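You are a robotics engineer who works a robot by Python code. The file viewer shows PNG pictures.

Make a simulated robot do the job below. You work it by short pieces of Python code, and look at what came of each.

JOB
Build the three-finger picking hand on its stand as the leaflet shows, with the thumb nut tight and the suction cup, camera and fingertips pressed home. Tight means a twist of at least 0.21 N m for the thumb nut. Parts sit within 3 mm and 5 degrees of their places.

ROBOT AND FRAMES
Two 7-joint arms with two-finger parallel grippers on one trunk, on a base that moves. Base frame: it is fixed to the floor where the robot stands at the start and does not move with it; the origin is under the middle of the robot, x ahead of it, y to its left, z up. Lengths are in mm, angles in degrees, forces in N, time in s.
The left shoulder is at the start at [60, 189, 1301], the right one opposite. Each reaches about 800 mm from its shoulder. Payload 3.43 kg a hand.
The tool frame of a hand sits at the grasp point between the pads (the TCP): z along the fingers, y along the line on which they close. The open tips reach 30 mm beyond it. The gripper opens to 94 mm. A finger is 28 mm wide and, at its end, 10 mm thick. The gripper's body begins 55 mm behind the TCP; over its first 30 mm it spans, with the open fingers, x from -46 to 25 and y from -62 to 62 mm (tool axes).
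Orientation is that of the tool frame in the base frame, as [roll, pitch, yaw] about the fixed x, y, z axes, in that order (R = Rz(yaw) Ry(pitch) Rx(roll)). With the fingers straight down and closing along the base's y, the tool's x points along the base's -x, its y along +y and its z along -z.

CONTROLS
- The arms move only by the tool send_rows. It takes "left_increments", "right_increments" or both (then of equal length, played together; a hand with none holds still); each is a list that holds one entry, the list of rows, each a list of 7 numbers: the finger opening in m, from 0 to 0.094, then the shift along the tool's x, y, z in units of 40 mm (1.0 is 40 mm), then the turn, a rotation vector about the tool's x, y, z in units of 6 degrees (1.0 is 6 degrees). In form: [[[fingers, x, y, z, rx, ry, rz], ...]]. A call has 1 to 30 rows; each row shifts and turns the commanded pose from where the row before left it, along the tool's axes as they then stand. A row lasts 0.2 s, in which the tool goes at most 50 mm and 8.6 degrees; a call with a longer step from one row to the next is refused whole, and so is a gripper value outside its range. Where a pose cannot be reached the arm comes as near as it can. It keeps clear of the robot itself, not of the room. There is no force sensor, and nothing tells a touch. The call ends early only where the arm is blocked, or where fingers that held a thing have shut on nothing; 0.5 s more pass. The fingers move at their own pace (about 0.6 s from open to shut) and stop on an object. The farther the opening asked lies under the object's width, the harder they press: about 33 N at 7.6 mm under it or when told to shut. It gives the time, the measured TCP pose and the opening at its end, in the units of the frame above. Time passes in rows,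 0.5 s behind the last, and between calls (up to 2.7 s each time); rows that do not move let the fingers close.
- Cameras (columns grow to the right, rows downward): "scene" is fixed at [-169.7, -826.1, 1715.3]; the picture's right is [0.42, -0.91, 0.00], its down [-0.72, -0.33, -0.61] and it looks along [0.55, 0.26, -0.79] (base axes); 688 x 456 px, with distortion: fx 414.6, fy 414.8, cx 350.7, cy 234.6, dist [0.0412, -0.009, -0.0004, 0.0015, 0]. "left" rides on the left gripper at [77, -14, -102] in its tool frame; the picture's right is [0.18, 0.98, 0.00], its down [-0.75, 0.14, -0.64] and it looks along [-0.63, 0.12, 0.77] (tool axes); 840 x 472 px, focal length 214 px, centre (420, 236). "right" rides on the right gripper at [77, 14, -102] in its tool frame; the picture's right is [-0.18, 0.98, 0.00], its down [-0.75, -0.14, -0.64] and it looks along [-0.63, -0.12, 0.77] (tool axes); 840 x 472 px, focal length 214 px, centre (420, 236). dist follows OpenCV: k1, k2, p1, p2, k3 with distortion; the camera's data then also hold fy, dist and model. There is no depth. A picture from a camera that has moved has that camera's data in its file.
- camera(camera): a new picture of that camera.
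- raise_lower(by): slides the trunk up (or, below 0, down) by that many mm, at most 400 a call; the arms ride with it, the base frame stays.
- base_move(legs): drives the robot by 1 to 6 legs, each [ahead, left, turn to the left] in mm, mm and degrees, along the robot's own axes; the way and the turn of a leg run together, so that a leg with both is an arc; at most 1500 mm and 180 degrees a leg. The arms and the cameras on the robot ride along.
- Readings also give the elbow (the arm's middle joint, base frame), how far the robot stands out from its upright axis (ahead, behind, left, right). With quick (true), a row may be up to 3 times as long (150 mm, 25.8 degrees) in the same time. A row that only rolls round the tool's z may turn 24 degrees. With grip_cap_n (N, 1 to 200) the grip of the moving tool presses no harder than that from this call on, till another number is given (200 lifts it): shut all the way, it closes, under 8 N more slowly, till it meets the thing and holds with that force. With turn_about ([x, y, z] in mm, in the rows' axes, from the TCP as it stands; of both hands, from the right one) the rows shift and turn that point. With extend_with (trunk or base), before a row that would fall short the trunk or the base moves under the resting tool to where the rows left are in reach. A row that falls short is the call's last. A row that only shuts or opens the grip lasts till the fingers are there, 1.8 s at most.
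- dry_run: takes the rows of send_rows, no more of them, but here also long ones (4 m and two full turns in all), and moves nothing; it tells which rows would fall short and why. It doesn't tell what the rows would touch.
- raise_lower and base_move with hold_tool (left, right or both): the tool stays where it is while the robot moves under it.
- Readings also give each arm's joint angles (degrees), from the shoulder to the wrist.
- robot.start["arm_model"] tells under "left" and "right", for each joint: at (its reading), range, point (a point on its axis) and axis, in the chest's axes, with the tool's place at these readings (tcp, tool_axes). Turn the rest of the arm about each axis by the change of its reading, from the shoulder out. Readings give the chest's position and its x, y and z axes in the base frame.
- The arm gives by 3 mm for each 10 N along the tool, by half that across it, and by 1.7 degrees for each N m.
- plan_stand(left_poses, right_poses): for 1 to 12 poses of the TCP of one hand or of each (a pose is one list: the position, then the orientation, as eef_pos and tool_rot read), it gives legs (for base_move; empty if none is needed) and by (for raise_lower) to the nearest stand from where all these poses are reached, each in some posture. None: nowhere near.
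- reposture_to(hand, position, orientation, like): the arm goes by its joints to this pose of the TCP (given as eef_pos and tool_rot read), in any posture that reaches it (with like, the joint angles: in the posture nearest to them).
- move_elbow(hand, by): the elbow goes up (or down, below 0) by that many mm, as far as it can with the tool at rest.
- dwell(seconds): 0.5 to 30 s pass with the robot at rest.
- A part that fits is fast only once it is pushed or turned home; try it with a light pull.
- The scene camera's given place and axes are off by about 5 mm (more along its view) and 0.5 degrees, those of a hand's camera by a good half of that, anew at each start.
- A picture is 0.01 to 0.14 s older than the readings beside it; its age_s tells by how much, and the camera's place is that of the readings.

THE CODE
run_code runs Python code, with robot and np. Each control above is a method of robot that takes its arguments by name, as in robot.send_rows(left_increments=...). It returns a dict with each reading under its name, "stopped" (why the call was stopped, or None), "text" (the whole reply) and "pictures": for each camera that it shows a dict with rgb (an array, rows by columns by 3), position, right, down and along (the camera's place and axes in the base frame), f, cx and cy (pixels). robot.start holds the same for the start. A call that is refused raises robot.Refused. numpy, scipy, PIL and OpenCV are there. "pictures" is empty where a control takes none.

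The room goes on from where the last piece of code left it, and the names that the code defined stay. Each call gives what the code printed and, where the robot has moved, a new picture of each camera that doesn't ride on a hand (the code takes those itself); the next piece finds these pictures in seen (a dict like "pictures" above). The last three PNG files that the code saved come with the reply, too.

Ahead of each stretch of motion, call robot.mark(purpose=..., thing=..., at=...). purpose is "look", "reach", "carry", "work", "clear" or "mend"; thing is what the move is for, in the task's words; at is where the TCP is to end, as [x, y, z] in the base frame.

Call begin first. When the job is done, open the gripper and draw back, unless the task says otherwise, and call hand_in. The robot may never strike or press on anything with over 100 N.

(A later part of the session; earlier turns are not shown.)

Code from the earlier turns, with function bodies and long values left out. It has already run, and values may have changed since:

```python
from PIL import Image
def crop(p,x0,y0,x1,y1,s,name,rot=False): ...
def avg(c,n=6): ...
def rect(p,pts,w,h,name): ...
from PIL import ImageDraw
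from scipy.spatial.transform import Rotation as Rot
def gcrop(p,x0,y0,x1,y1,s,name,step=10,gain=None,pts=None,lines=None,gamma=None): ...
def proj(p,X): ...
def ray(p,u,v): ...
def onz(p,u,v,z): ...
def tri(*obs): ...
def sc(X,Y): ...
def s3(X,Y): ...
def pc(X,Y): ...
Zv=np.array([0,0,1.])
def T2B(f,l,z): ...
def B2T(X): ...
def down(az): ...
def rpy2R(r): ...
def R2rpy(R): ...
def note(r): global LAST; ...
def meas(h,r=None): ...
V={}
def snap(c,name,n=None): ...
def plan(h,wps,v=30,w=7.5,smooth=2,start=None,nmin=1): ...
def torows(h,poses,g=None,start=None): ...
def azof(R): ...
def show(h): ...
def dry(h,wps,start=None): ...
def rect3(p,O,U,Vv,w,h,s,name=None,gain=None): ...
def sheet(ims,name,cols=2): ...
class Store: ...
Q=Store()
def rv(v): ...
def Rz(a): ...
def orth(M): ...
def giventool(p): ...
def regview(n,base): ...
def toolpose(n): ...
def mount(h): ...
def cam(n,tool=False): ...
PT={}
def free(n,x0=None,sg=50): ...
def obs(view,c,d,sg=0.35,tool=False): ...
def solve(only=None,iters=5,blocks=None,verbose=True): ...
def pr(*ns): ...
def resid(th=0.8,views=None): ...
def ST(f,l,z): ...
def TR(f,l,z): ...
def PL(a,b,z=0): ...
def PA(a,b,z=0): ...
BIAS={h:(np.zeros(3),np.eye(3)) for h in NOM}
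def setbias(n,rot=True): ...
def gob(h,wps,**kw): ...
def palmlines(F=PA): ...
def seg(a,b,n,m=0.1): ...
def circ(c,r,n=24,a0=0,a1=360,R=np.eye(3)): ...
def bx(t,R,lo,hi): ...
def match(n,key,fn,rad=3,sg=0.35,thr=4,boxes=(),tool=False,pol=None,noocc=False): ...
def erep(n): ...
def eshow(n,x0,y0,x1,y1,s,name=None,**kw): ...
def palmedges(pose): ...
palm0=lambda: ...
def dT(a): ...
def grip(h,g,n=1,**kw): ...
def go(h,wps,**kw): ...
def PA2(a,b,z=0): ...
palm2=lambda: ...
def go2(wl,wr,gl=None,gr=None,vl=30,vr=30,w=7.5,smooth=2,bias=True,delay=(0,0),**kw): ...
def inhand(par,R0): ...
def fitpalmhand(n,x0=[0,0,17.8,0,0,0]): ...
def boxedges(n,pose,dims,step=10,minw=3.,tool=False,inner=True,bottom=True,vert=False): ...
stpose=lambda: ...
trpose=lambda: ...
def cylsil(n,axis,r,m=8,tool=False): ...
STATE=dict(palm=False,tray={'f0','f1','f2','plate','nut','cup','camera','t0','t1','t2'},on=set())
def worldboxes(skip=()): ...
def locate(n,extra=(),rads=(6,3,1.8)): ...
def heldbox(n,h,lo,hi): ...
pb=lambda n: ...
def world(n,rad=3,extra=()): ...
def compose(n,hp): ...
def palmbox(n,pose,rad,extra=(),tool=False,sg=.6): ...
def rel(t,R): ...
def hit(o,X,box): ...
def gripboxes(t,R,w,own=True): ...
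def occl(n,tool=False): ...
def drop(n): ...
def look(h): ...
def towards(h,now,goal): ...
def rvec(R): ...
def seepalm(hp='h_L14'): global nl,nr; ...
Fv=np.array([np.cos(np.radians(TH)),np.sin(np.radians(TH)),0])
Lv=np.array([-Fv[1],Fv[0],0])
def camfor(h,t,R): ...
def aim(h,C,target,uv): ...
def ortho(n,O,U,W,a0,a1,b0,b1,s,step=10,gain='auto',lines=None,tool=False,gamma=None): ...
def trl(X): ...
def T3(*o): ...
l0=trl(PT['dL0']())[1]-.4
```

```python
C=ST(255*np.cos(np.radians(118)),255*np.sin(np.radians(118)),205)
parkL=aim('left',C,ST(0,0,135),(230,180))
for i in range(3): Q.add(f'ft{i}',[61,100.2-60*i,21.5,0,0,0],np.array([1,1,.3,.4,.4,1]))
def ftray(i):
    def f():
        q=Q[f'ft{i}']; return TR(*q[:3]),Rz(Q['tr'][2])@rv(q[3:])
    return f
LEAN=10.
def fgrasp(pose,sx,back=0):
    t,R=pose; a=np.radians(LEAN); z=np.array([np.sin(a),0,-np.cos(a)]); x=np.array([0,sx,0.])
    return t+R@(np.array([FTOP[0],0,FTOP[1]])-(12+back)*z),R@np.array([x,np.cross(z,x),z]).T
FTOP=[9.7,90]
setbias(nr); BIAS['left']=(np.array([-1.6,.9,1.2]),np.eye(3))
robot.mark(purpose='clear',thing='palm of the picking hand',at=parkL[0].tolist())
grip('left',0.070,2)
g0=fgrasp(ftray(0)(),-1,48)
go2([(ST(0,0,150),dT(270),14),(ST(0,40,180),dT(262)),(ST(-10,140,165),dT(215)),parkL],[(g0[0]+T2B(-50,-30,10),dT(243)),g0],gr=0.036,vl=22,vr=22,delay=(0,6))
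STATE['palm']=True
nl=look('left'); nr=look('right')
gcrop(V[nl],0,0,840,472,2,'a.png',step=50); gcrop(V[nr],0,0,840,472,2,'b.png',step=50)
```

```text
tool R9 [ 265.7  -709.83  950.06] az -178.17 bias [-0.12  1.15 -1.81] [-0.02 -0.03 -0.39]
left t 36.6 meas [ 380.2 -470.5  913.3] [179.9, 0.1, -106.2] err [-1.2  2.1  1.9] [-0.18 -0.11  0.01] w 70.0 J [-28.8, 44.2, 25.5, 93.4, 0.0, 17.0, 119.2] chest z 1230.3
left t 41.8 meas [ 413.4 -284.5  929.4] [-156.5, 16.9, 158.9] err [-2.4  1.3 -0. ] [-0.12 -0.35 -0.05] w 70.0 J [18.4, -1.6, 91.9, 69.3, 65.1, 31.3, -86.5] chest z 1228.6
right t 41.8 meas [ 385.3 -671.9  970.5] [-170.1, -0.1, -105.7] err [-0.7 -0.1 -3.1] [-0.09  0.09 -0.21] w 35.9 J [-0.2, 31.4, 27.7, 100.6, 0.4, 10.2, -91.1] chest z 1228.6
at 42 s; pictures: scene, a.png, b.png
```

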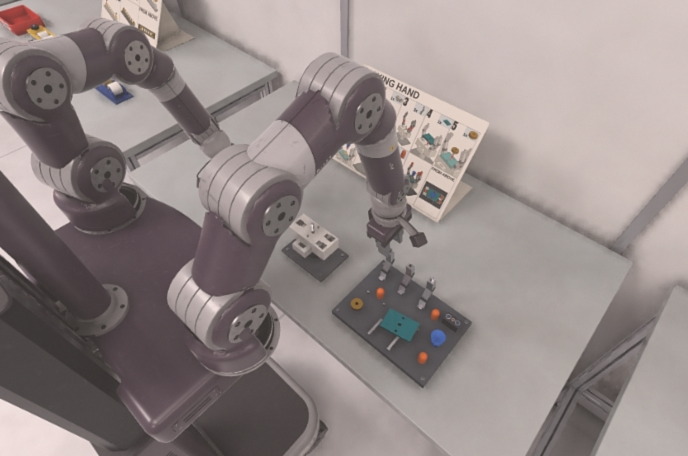

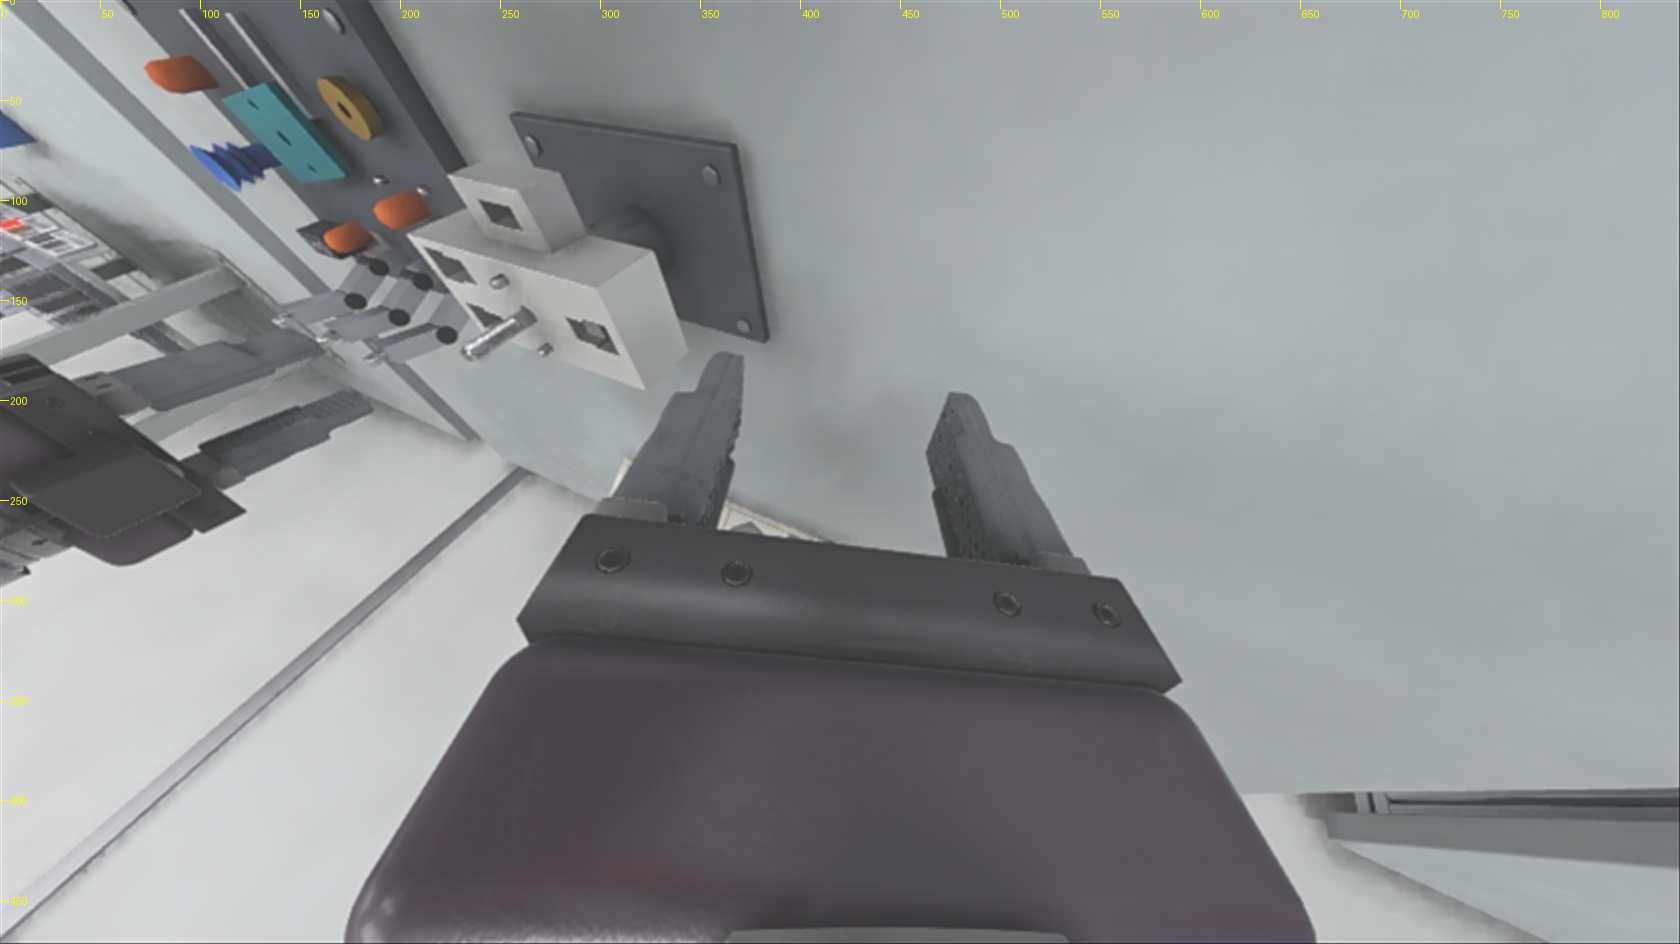

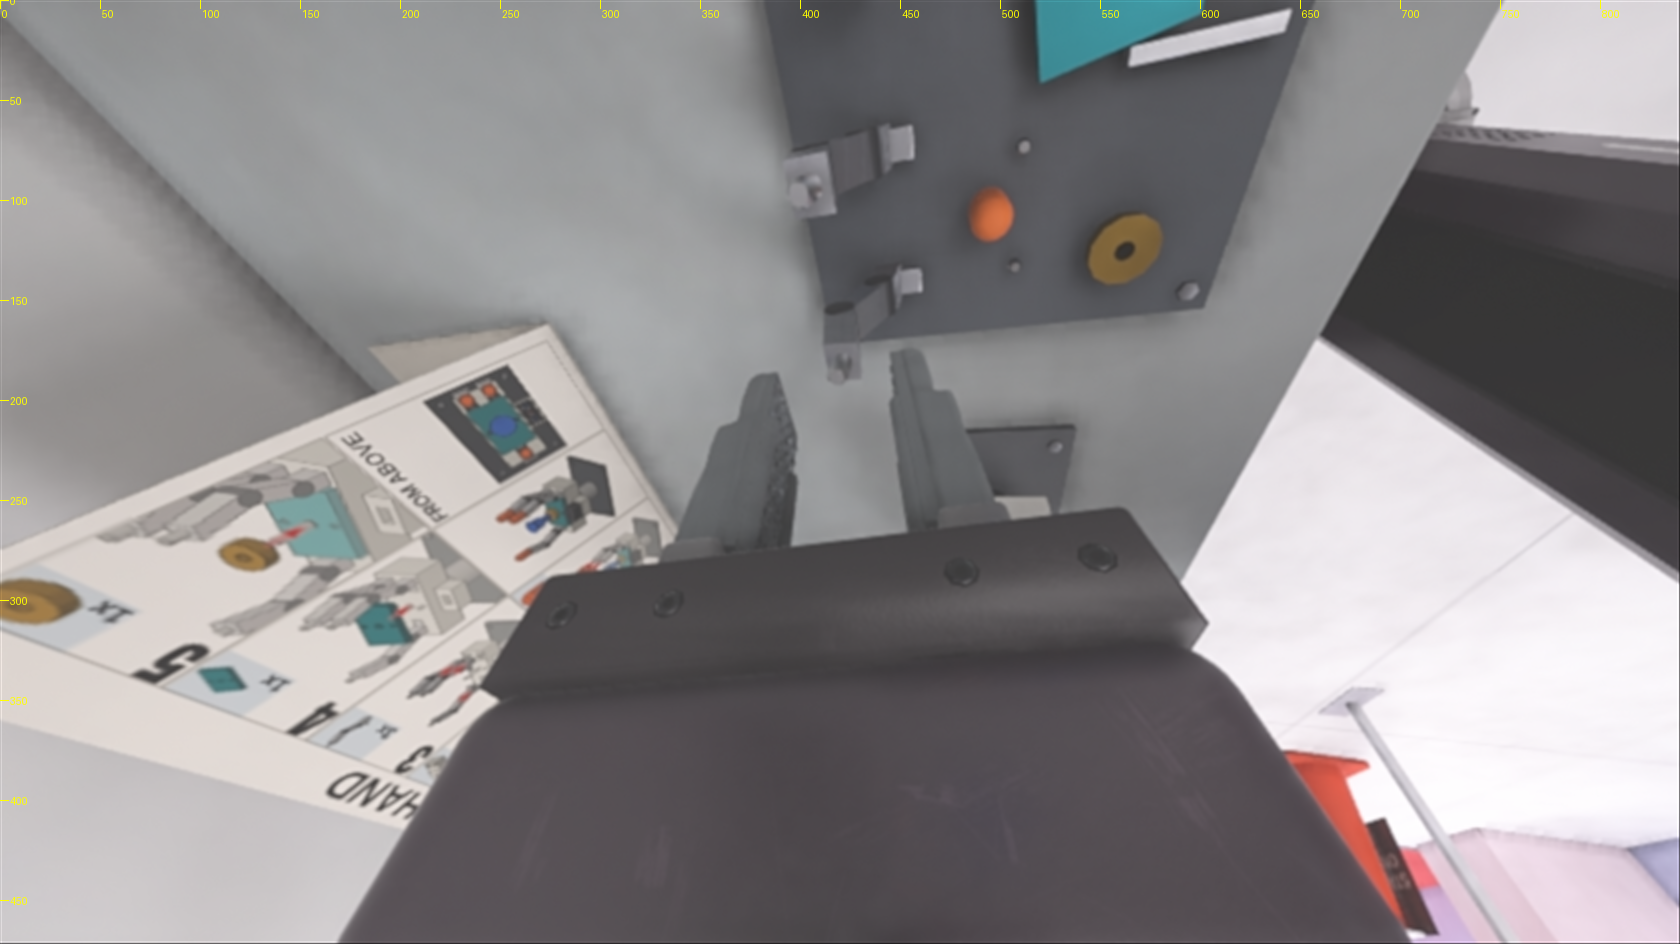

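```python
def prism(poly,y0,y1,smooth=False):
    poly=np.asarray(poly,float); n=len(poly)
    return (np.vstack([np.c_[poly[:,0],np.full(n,y),poly[:,1]] for y in (y0,y1)]),n,smooth)
def cone(r0,z0,r1,z1,c=(0,0),n=32,smooth=True,a0=0):
    a=np.arange(n)*2*np.pi/n+a0
    return (np.vstack([np.c_[c[0]+r*np.cos(a),c[1]+r*np.sin(a),np.full(n,z)] for r,z in ((r0,z0),(r1,z1))]),n,smooth)
def cub(x0,x1,y0,y1,z0,z1): return prism([(x0,z0),(x1,z0),(x1,z1),(x0,z1)],y0,y1)
def faces(s):
    Vx,n,_=s; c=Vx.mean(0); F=[[i,(i+1)%n,n+(i+1)%n,n+i] for i in range(n)]+[list(range(n)),list(range(n,2*n))]; N_=[]; D=[]
    for f in F:
        P_=Vx[f]; m=P_.mean(0); nn=np.cross(P_-m,np.roll(P_,-1,0)-m).sum(0); nn/=np.linalg.norm(nn)+1e-12
        if nn@(m-c)<0: nn=-nn
        N_.append(nn); D.append(nn@m)
    return np.array(N_),np.array(D)
def hitcvx(o,X,N_,D,shr=0.15):
    d=X-o; den=d@N_.T; num=(D-shr)-N_@o; t=num/np.where(np.abs(den)<1e-9,1e-9,den)
    a=np.where(den<0,t,-1e9).max(1); b=np.where(den>0,t,1e9).min(1); return (a<b)&(a<1)&(b>0)
def solidedges(n,pose,model,step=3,tool=False,use=None,margin=1.3,sel=None):
    c=cam(n,tool) if isinstance(n,str) else n; t,R=pose(); o=R.T@(c['position']-t); S=model(); FF=[faces(s) for s in S]; I=[];J=[];Tt=[]; base=0
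    for k,(s,(N_,D)) in enumerate(zip(S,FF)):
        Vx,m,sm=s; vis=N_@o>D
        if use is None or k in use:
            E=[]
            for i in range(m):
                j=(i+1)%m
                if (vis[i]!=vis[i-1]) or (not sm and vis[i]): E.append((i,m+i,False))
                if vis[i] or vis[m]: E.append((i,j,sm))
                if vis[i] or vis[m+1]: E.append((m+i,m+j,sm))
            for i,j,cv in E:
                Ln=np.linalg.norm(Vx[i]-Vx[j])
                if cv: ts=[.5] if i%max(1,int(round(step/max(Ln,1e-6))))==0 else []
                elif Ln<2*margin: ts=[]
                else: q=max(1,int((Ln-2*margin)/step)+1); ts=(np.linspace(margin,Ln-margin,q)/Ln if q>1 else [.5])
                for x in ts: I.append(base+i); J.append(base+j); Tt.append((x,k))
        base+=len(Vx)
    I=np.array(I); J=np.array(J); K=np.array([x[1] for x in Tt]); Tt=np.array([x[0] for x in Tt])[:,None]
    A=np.vstack([s[0] for s in S]); X=A[I]*(1-Tt)+A[J]*Tt; ok=np.ones(len(X),bool)
    for k,(N_,D) in enumerate(FF): ok&=~(hitcvx(o,X,N_,D)&(K!=k))
    if sel is not None: ok&=sel(X)
    I,J,Tt=I[ok],J[ok],Tt[ok]
    def fn():
        t,R=pose(); A=np.vstack([s[0] for s in model()])@R.T+t; X=A[I]*(1-Tt)+A[J]*Tt; d=A[J]-A[I]; d*=.45/np.linalg.norm(d,axis=1)[:,None]
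        return np.stack([X-d,X+d],1)
    return fn
def msolid(n,key,pose,model,rad=2,sg=.7,tool=False,boxes=(),thr=5,noocc=False,**kw):
    fn=solidedges(n,pose,model,tool=tool,**kw)
    if len(fn())==0: return 0
    return match(n,key,fn,rad,sg=sg,tool=tool,boxes=boxes,thr=thr,noocc=noocc)
Q.add('fj',[1.7,19.2,16.5,51.5,6.9,8.2],.7); Q.add('fd',[9.7,90,6.9,6.9,16.3,8],.7); Q.add('ff',[7,8,-18.5,6,-6,-18,16],np.array([.2,.2,.5,.3,1,3,2])); Q.add('fp',[3.5,101],np.array([.5,1]))
A24=np.arange(24)*2*np.pi/24; C24=np.c_[np.cos(A24),np.sin(A24)]
def finger():
    j=Q['fj']; d=Q['fd']; f=Q['ff']; p=Q['fp']
    return [cub(-f[0],f[0],-f[1],f[1],f[5],f[6]),cub(f[2],-f[0]+1,-f[3],f[3],f[4],0),
      prism(j[:2]+j[4]*C24,-j[5],j[5],True),prism(j[2:4]+j[4]*C24,-j[5],j[5],True),
      prism([(-7,f[6]),(7,f[6]),(d[4]+d[3],j[3]),(d[4]-d[3],j[3])],-d[5],d[5]),
      prism([(d[4]-d[3],j[3]),(d[4]+d[3],j[3]),(d[0]+d[2],d[1]),(d[0]-d[2],d[1])],-d[5],d[5]),
      cone(p[0],d[1],p[0],p[1],(d[0],0),24)]
Q.add('ps',[0,0,94.9,0,0,0],np.array([.4,.4,.4,.1,.1,.7]))
def pspose(): q=Q['ps']; return ST(*q[:3]),Rz(Q['st'][2])@rv(q[3:])@Rz(180)
def PS(a,b,z=0): t,R=pspose(); return t+R@np.array([a,b,z],float)
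_w2=world
def world(n,rad=3,extra=()):
    _w2(n,rad,extra)
    if STATE['palm']:
        B=worldboxes(['palm','stand'])+list(extra)+[bx(*stpose(),[-5.5,-5.5,90],[5.5,5.5,133])]+[bx(*stpose(),[s*19-4,-4,90],[s*19+4,4,103]) for s in (1,-1)]
        palmbox(n,pspose,rad,B); match(n,'palm',lambda:palmedges(pspose)()[5:-1],rad,sg=.6,boxes=B+[bx(*pspose(),[-27.5,-61.5,-35],[27.5,61.5,-.6])])
for n in ('L15','L16','L17','L18','R6','R7','R8','R9'): drop(n)
print(nl,nr)
locate(nl); locate(nr)
FV=dict(L1=[0,1,2],L2=[0,1,2],L13=[0],L8=[0],L4=[0],L0=[0],L19=[0,1,2],R10=[0,1],R5=[1])
def fitftray(n,i,rad=2):
    return msolid(n,f'f{i}',ftray(i),finger,rad,sg=.9,boxes=worldboxes([f'f{i}']),sel=lambda X:X[:,2]>-4,use=[0,1,2,3,4,5])
for rad in (2.2,1.6):
    for n,ii in FV.items():
        for i in ii: fitftray(n,i,rad)
    solve(only=['fj','fd','ff','ft0','ft1','ft2','ps','v_L19','v_R10'],iters=2)
import time; t0=time.time(); solve(iters=2); print(time.time()-t0)
pr('fj','fd','ff','ft0','ft1','ft2','ps','v_L19','v_R10','mt_left','mt_right'); erep('L19'); erep('R10')
sheet([eshow('R10',380,50,480,200,8,gain='auto'),eshow('L2',170,80,300,155,8,gain='auto')],'a.png')
eshow('L19',120,40,400,210,6,'b.png')
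```

```text
L19 R10
rms 0.63 n 4175 par 55
rms 0.49 n 4117 par 55
rms 0.49 n 7834 par 329
1.3001165390014648
fj [0.45, 18.78, 14.83, 51.4, 7.11, 8.29] +- [0.11, 0.17, 0.16, 0.18, 0.06, 0.07]
fd [7.02, 89.65, 6.9, 7.07, 15.14, 8.21] +- [0.24, 0.18, 0.05, 0.07, 0.15, 0.04]
ff [7.04, 8.13, -19.47, 6.17, -5.99, -19.73, 17.44] +- [0.07, 0.09, 0.12, 0.09, 1.0, 3.0, 0.18]
ft0 [61.8, 99.91, 21.72, 0.21, 1.08, 0.33] +- [0.12, 0.16, 0.14, 0.12, 0.18, 0.22]
ft1 [62.04, 40.23, 21.73, 0.62, 0.89, 1.6] +- [0.14, 0.13, 0.17, 0.11, 0.19, 0.22]
ft2 [62.09, -20.27, 21.49, 0.05, 0.87, 0.76] +- [0.17, 0.28, 0.22, 0.21, 0.2, 0.37]
ps [-0.21, -0.41, 95.25, 0.02, -0.01, -0.11] +- [0.19, 0.29, 0.23, 0.08, 0.09, 0.12]
v_L19 [-0.76, 0.28, -1.24, 0.04, -0.02, 0.01] +- [0.41, 0.43, 0.44, 0.06, 0.07, 0.05]
v_R10 [0.49, 0.2, 0.64, 0.08, -0.11, -0.08] +- [0.4, 0.44, 0.38, 0.08, 0.08, 0.06]
mt_left [1.5, -2.15, -2.4, 0.68, 0.29, 0.05] +- [0.27, 0.15, 0.48, 0.05, 0.05, 0.04]
mt_right [-1.82, -0.26, 1.49, -0.26, -0.07, -0.17] +- [0.28, 0.14, 0.48, 0.07, 0.05, 0.04]
L19 {'stand': (54, 0.18), 'tray': (15, 0.32), 'nut': (16, 0.19), 'plate': (23, 0.7), 'pbox': (64, 0.13), 'lbox': (19, 0.13), 'palm': (53, 0.15), 'f0': (139, 0.28), 'f1': (136, 0.49), 'f2': (162, 0.48)}
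R10 {'stand': (12, 0.26), 'tray': (25, 0.13), 'nut': (16, 0.17), 'plate': (6, 1.14), 'f0': (266, 0.43), 'f1': (287, 0.51)}
at 42 s; pictures: a.png, b.png
```

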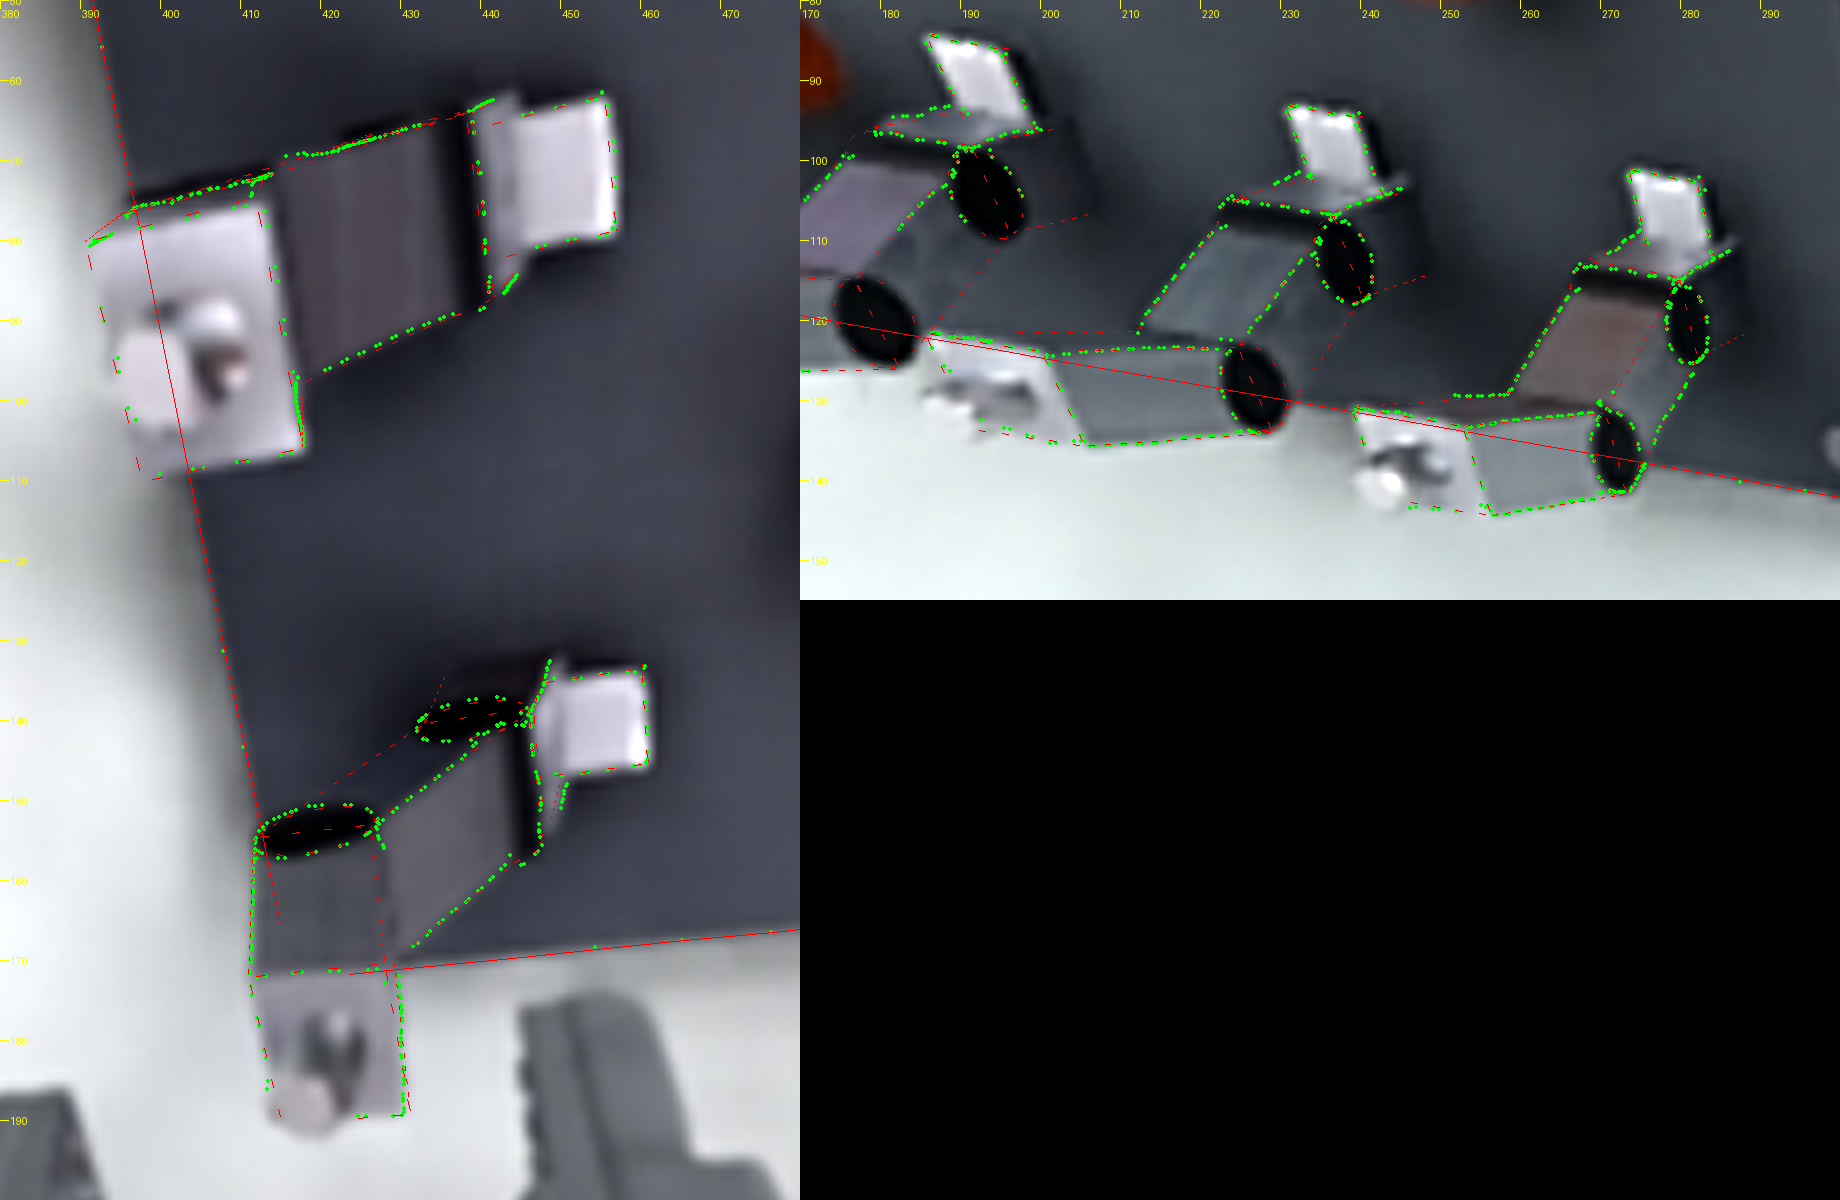

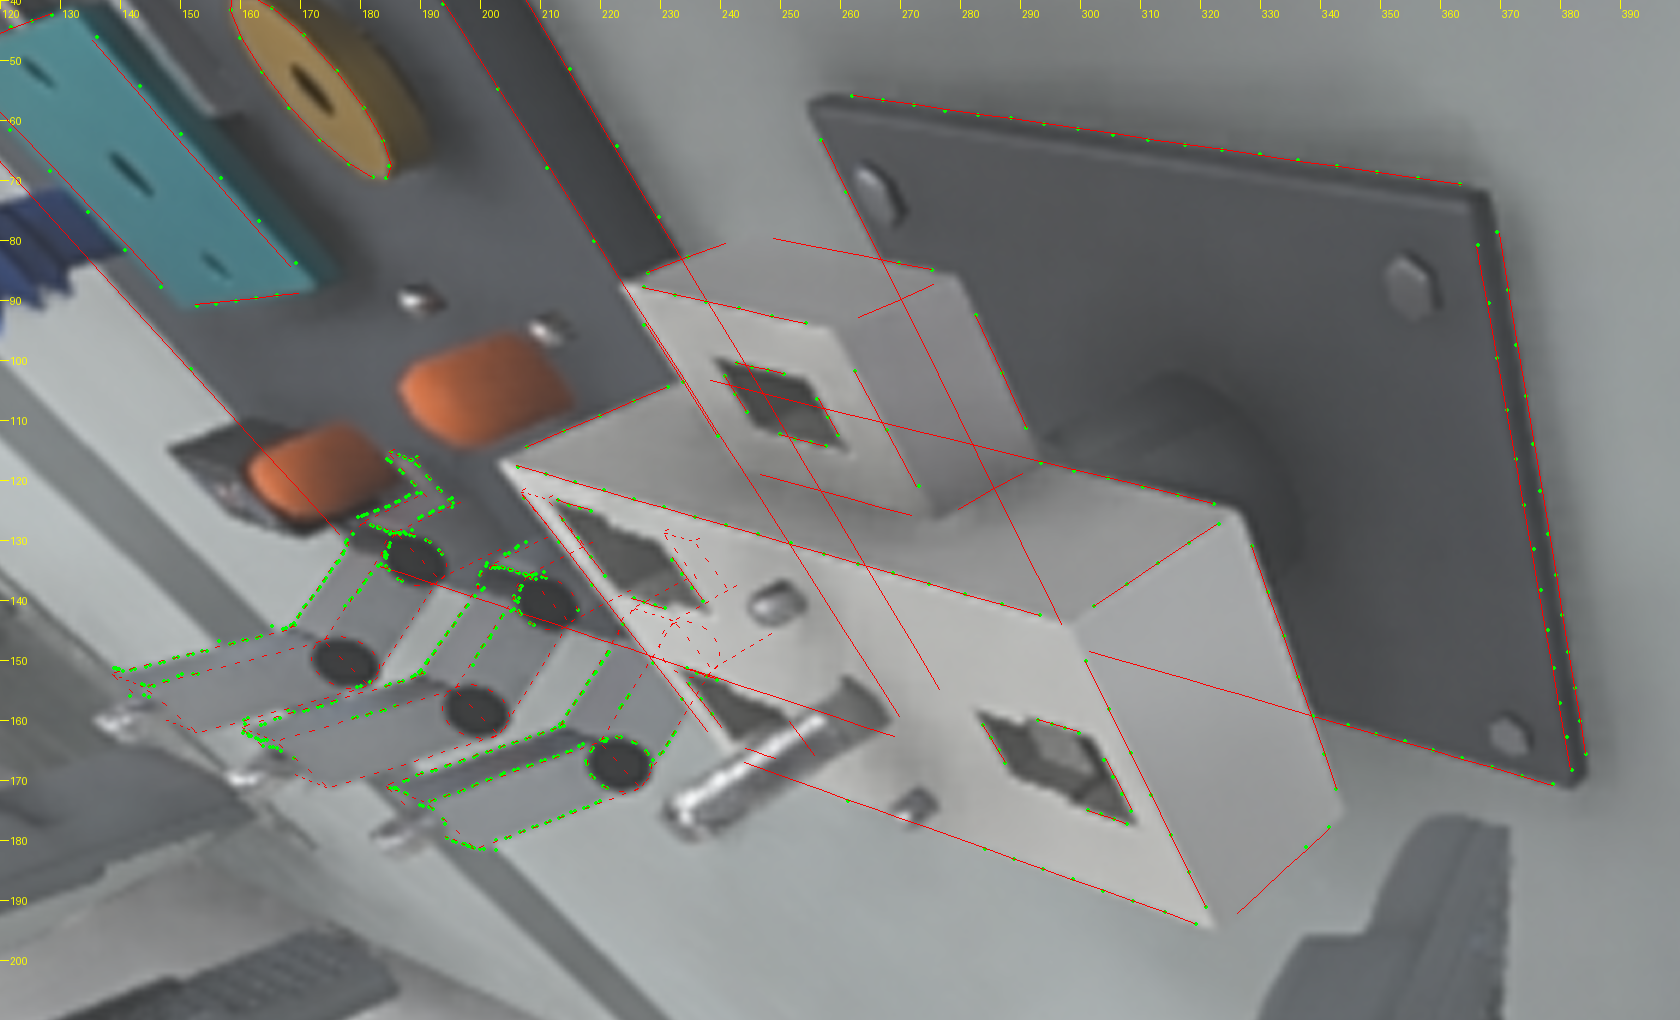

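```python
def updf():
    global LEAN,FTOP
    d=Q['fd']; LEAN=np.degrees(np.arctan2(d[4]-d[0],d[1]-Q['fj'][3])); FTOP=[d[0],d[1]]
updf(); setbias('R10')
g=fgrasp(ftray(0)(),-1,1)
robot.mark(purpose='reach',thing='first finger',at=g[0].tolist())
gob('right',[fgrasp(ftray(0)(),-1,30),g],v=12)
nr=look('right'); locate(nr)
for rad in (3,1.6): fitftray(nr,0,rad); fitftray(nr,1,rad); solve(only=['v_'+nr],iters=2,verbose=False)
erep(nr); setbias(nr); T,W=toolpose(nr); print('goal in tool',W.T@(g[0]-T),rvec(W.T@g[1]))
eshow(nr,340,40,500,280,5,'a.png',gain='auto')
```

```text
tool R10 [ 386.24 -672.58  971.36] az -105.86 bias [ 0.22 -0.75 -2.27] [-0.01 -0.   -0.37]
right t 43.3 meas [ 394.  -672.7  925.1] [-169.2, 0.0, -105.3] err [ 0.9 -0.1 -2.5] [-0.19  0.16 -0.12] w 35.9 J [-0.4, 38.7, 29.6, 95.7, 2.2, 5.2, -93.0] chest z 1228.6
R11 {'stand': (11, 0.33), 'tray': (21, 0.18), 'nut': (16, 0.29), 'plate': (5, 1.5), 'f0': (244, 0.48), 'f1': (284, 0.5)}
tool R11 [ 393.58 -672.3   926.33] az -105.53 bias [ 0.45  0.35 -1.22] [-0.18  0.25 -0.34]
goal in tool [1.12 0.13 1.04] [ 0.2  -0.22  0.06]
at 43 s; pictures: scene, a.png
```

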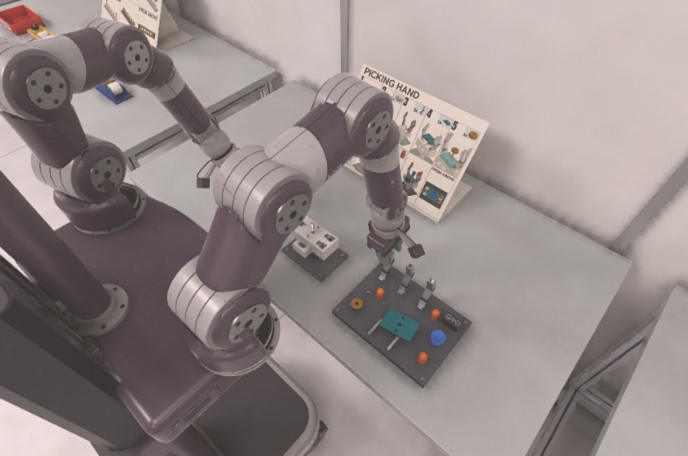

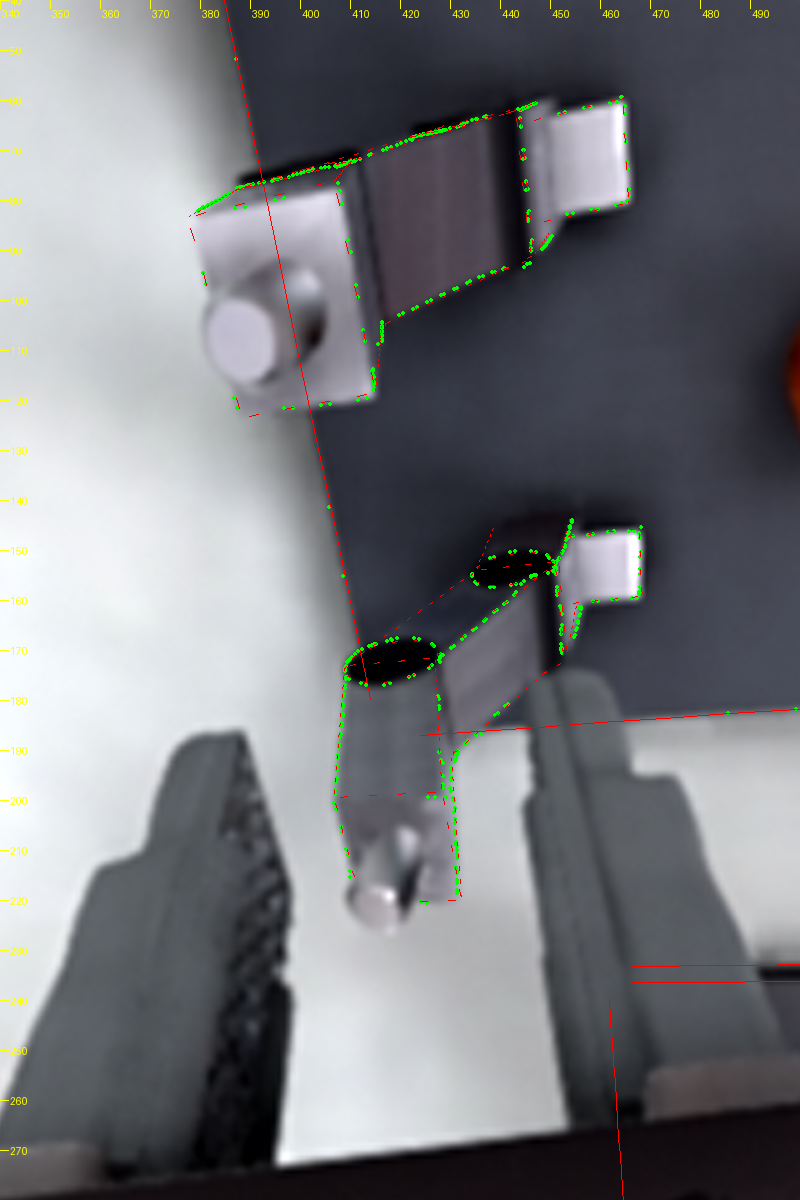

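```python
def tohand(n,pose):
    T,W=toolpose(n); t,R=pose; return W.T@(t-T),W.T@R
HF=tohand(nr,ftray(0)())
grip('right',0.0,2)
nr=look('right'); locate(nr)
def newhand(name,H,sg=(1.5,.5,1.5,1,2,.7)):
    Q.add(name,list(H[0])+[0,0,0],np.array(sg),True); return inhand(name,H[1])
ih=newhand('hf0a',HF)
for rad in (3,1.6):
    msolid(nr,'held',ih,finger,rad,sg=.9,tool=True,sel=lambda X:X[:,2]>-4); fitftray(nr,1,rad); solve(only=['hf0a','v_'+nr],iters=2,verbose=False)
print(HF[0]); pr('hf0a'); erep(nr); setbias(nr)
eshow(nr,370,120,490,250,7,'a.png',gain='auto')
```

```text
right t 44.0 meas [ 393.1 -673.4  924.8] [-169.1, 0.4, -105.3] err [-0.  -0.8 -2.8] [ 0.17 -0.04 -0.12] w 12.6 J [-0.1, 38.3, 30.6, 95.3, 6.3, 4.9, -97.3] chest z 1228.6
[  0.72  25.27 100.36]
hf0a [0.62, 25.23, 100.65, -0.27, 1.4, 1.03] +- [0.28, 0.15, 0.81, 0.21, 0.31, 0.38]
R12 {'stand': (25, 0.28), 'tray': (23, 0.16), 'nut': (16, 0.27), 'plate': (4, 1.35), 'held': (182, 0.49), 'f1': (269, 0.57)}
tool R12 [ 392.77 -672.78  925.36] az -105.54 bias [-0.36 -0.13 -2.19] [ 0.06 -0.12 -0.36]
at 44 s; pictures: scene, a.png
```

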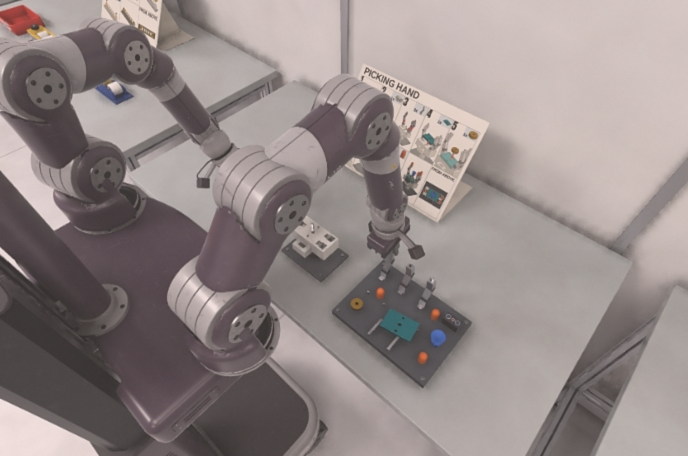

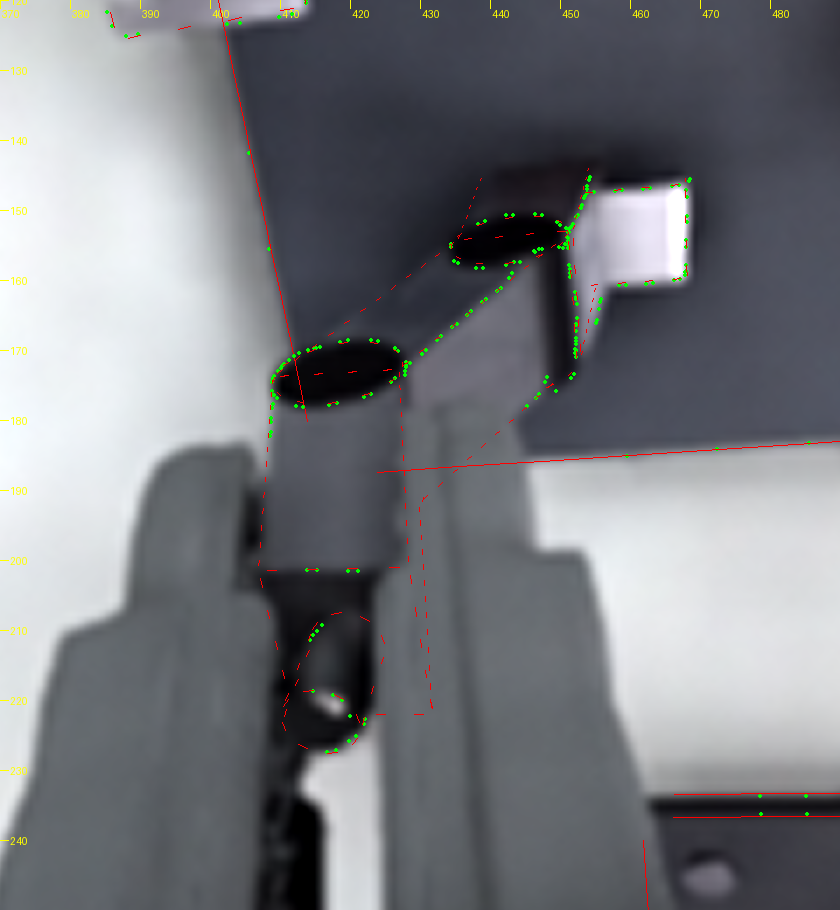

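```python
def toolfor(part,H):
    t,R=part; W=R@H[1].T; return t-W@H[0],W
def sockpose(k,z=0):
    s=Q['sock']; c,d=dict(A=(-1,1),B=(1,1),C=(0,-1))[k]
    return PS(c*s[0],d*(s[2]+s[3])/2,z),pspose()[1]@Rz(90*d)
H=ih(); T,W=toolpose(nr); up=(W@H[1])[:,2]
robot.mark(purpose='carry',thing='first finger',at=toolfor(sockpose('A'),H)[0].tolist())
tA,RA=sockpose('A',40)
gob('right',[(T+22*up,W,6),toolfor((tA+T2B(20,-70,-5),Rz(35)@RA),H),toolfor((tA+[0,0,0],RA),H),toolfor(sockpose('A',30),H)+(8,)],v=22)
STATE['tray'].discard('f0')
nl=look('left'); nr=look('right')
def fbox(n,H):
    T,W=toolpose(n); return [bx(T+W@H[0],W@H[1],[-21,-10,-22],[23,10,103])]
locate(nr,fbox(nr,H)); locate(nl,fbox(nr,H)); erep(nr); erep(nl); setbias(nr)
def overlay(n,pose,model,*a,tool=False,**kw): return gcrop(cam(n,tool),*a,None,lines=list(solidedges(n,pose,model,tool=tool,step=2,margin=.5)()),**kw)
overlay(nr,compose(nr,ih),finger,340,80,540,230,7).save('a.png')
overlay(nl,compose(nr,ih),finger,60,90,300,240,7).save('b.png')
gcrop(V[nl],0,0,420,472,2.5,'c.png',step=50)
```

```text
right t 48.5 meas [ 379.7 -526.  1029.4] [-167.6, 0.8, 165.9] err [ 0.5 -0.5 -3. ] [-0.25  0.11  0.21] w 12.6 J [-27.9, 19.5, 38.8, 86.4, -17.6, 41.2, 39.4] chest z 1228.3
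R13 {'stand': (26, 0.26), 'tray': (61, 0.12), 'nut': (16, 0.22), 'plate': (24, 0.38), 'pbox': (60, 0.24), 'lbox': (18, 0.27), 'palm': (46, 0.2)}
L20 {'stand': (54, 0.17), 'tray': (15, 0.31), 'nut': (16, 0.17), 'plate': (23, 0.77), 'pbox': (64, 0.19), 'lbox': (19, 0.14), 'palm': (52, 0.15)}
tool R13 [ 379.06 -525.36 1030.24] az 165.77 bias [-0.13  0.1  -2.2 ] [-0.24  0.05  0.08]
at 49 s; pictures: scene, a.png, b.png, c.png
```

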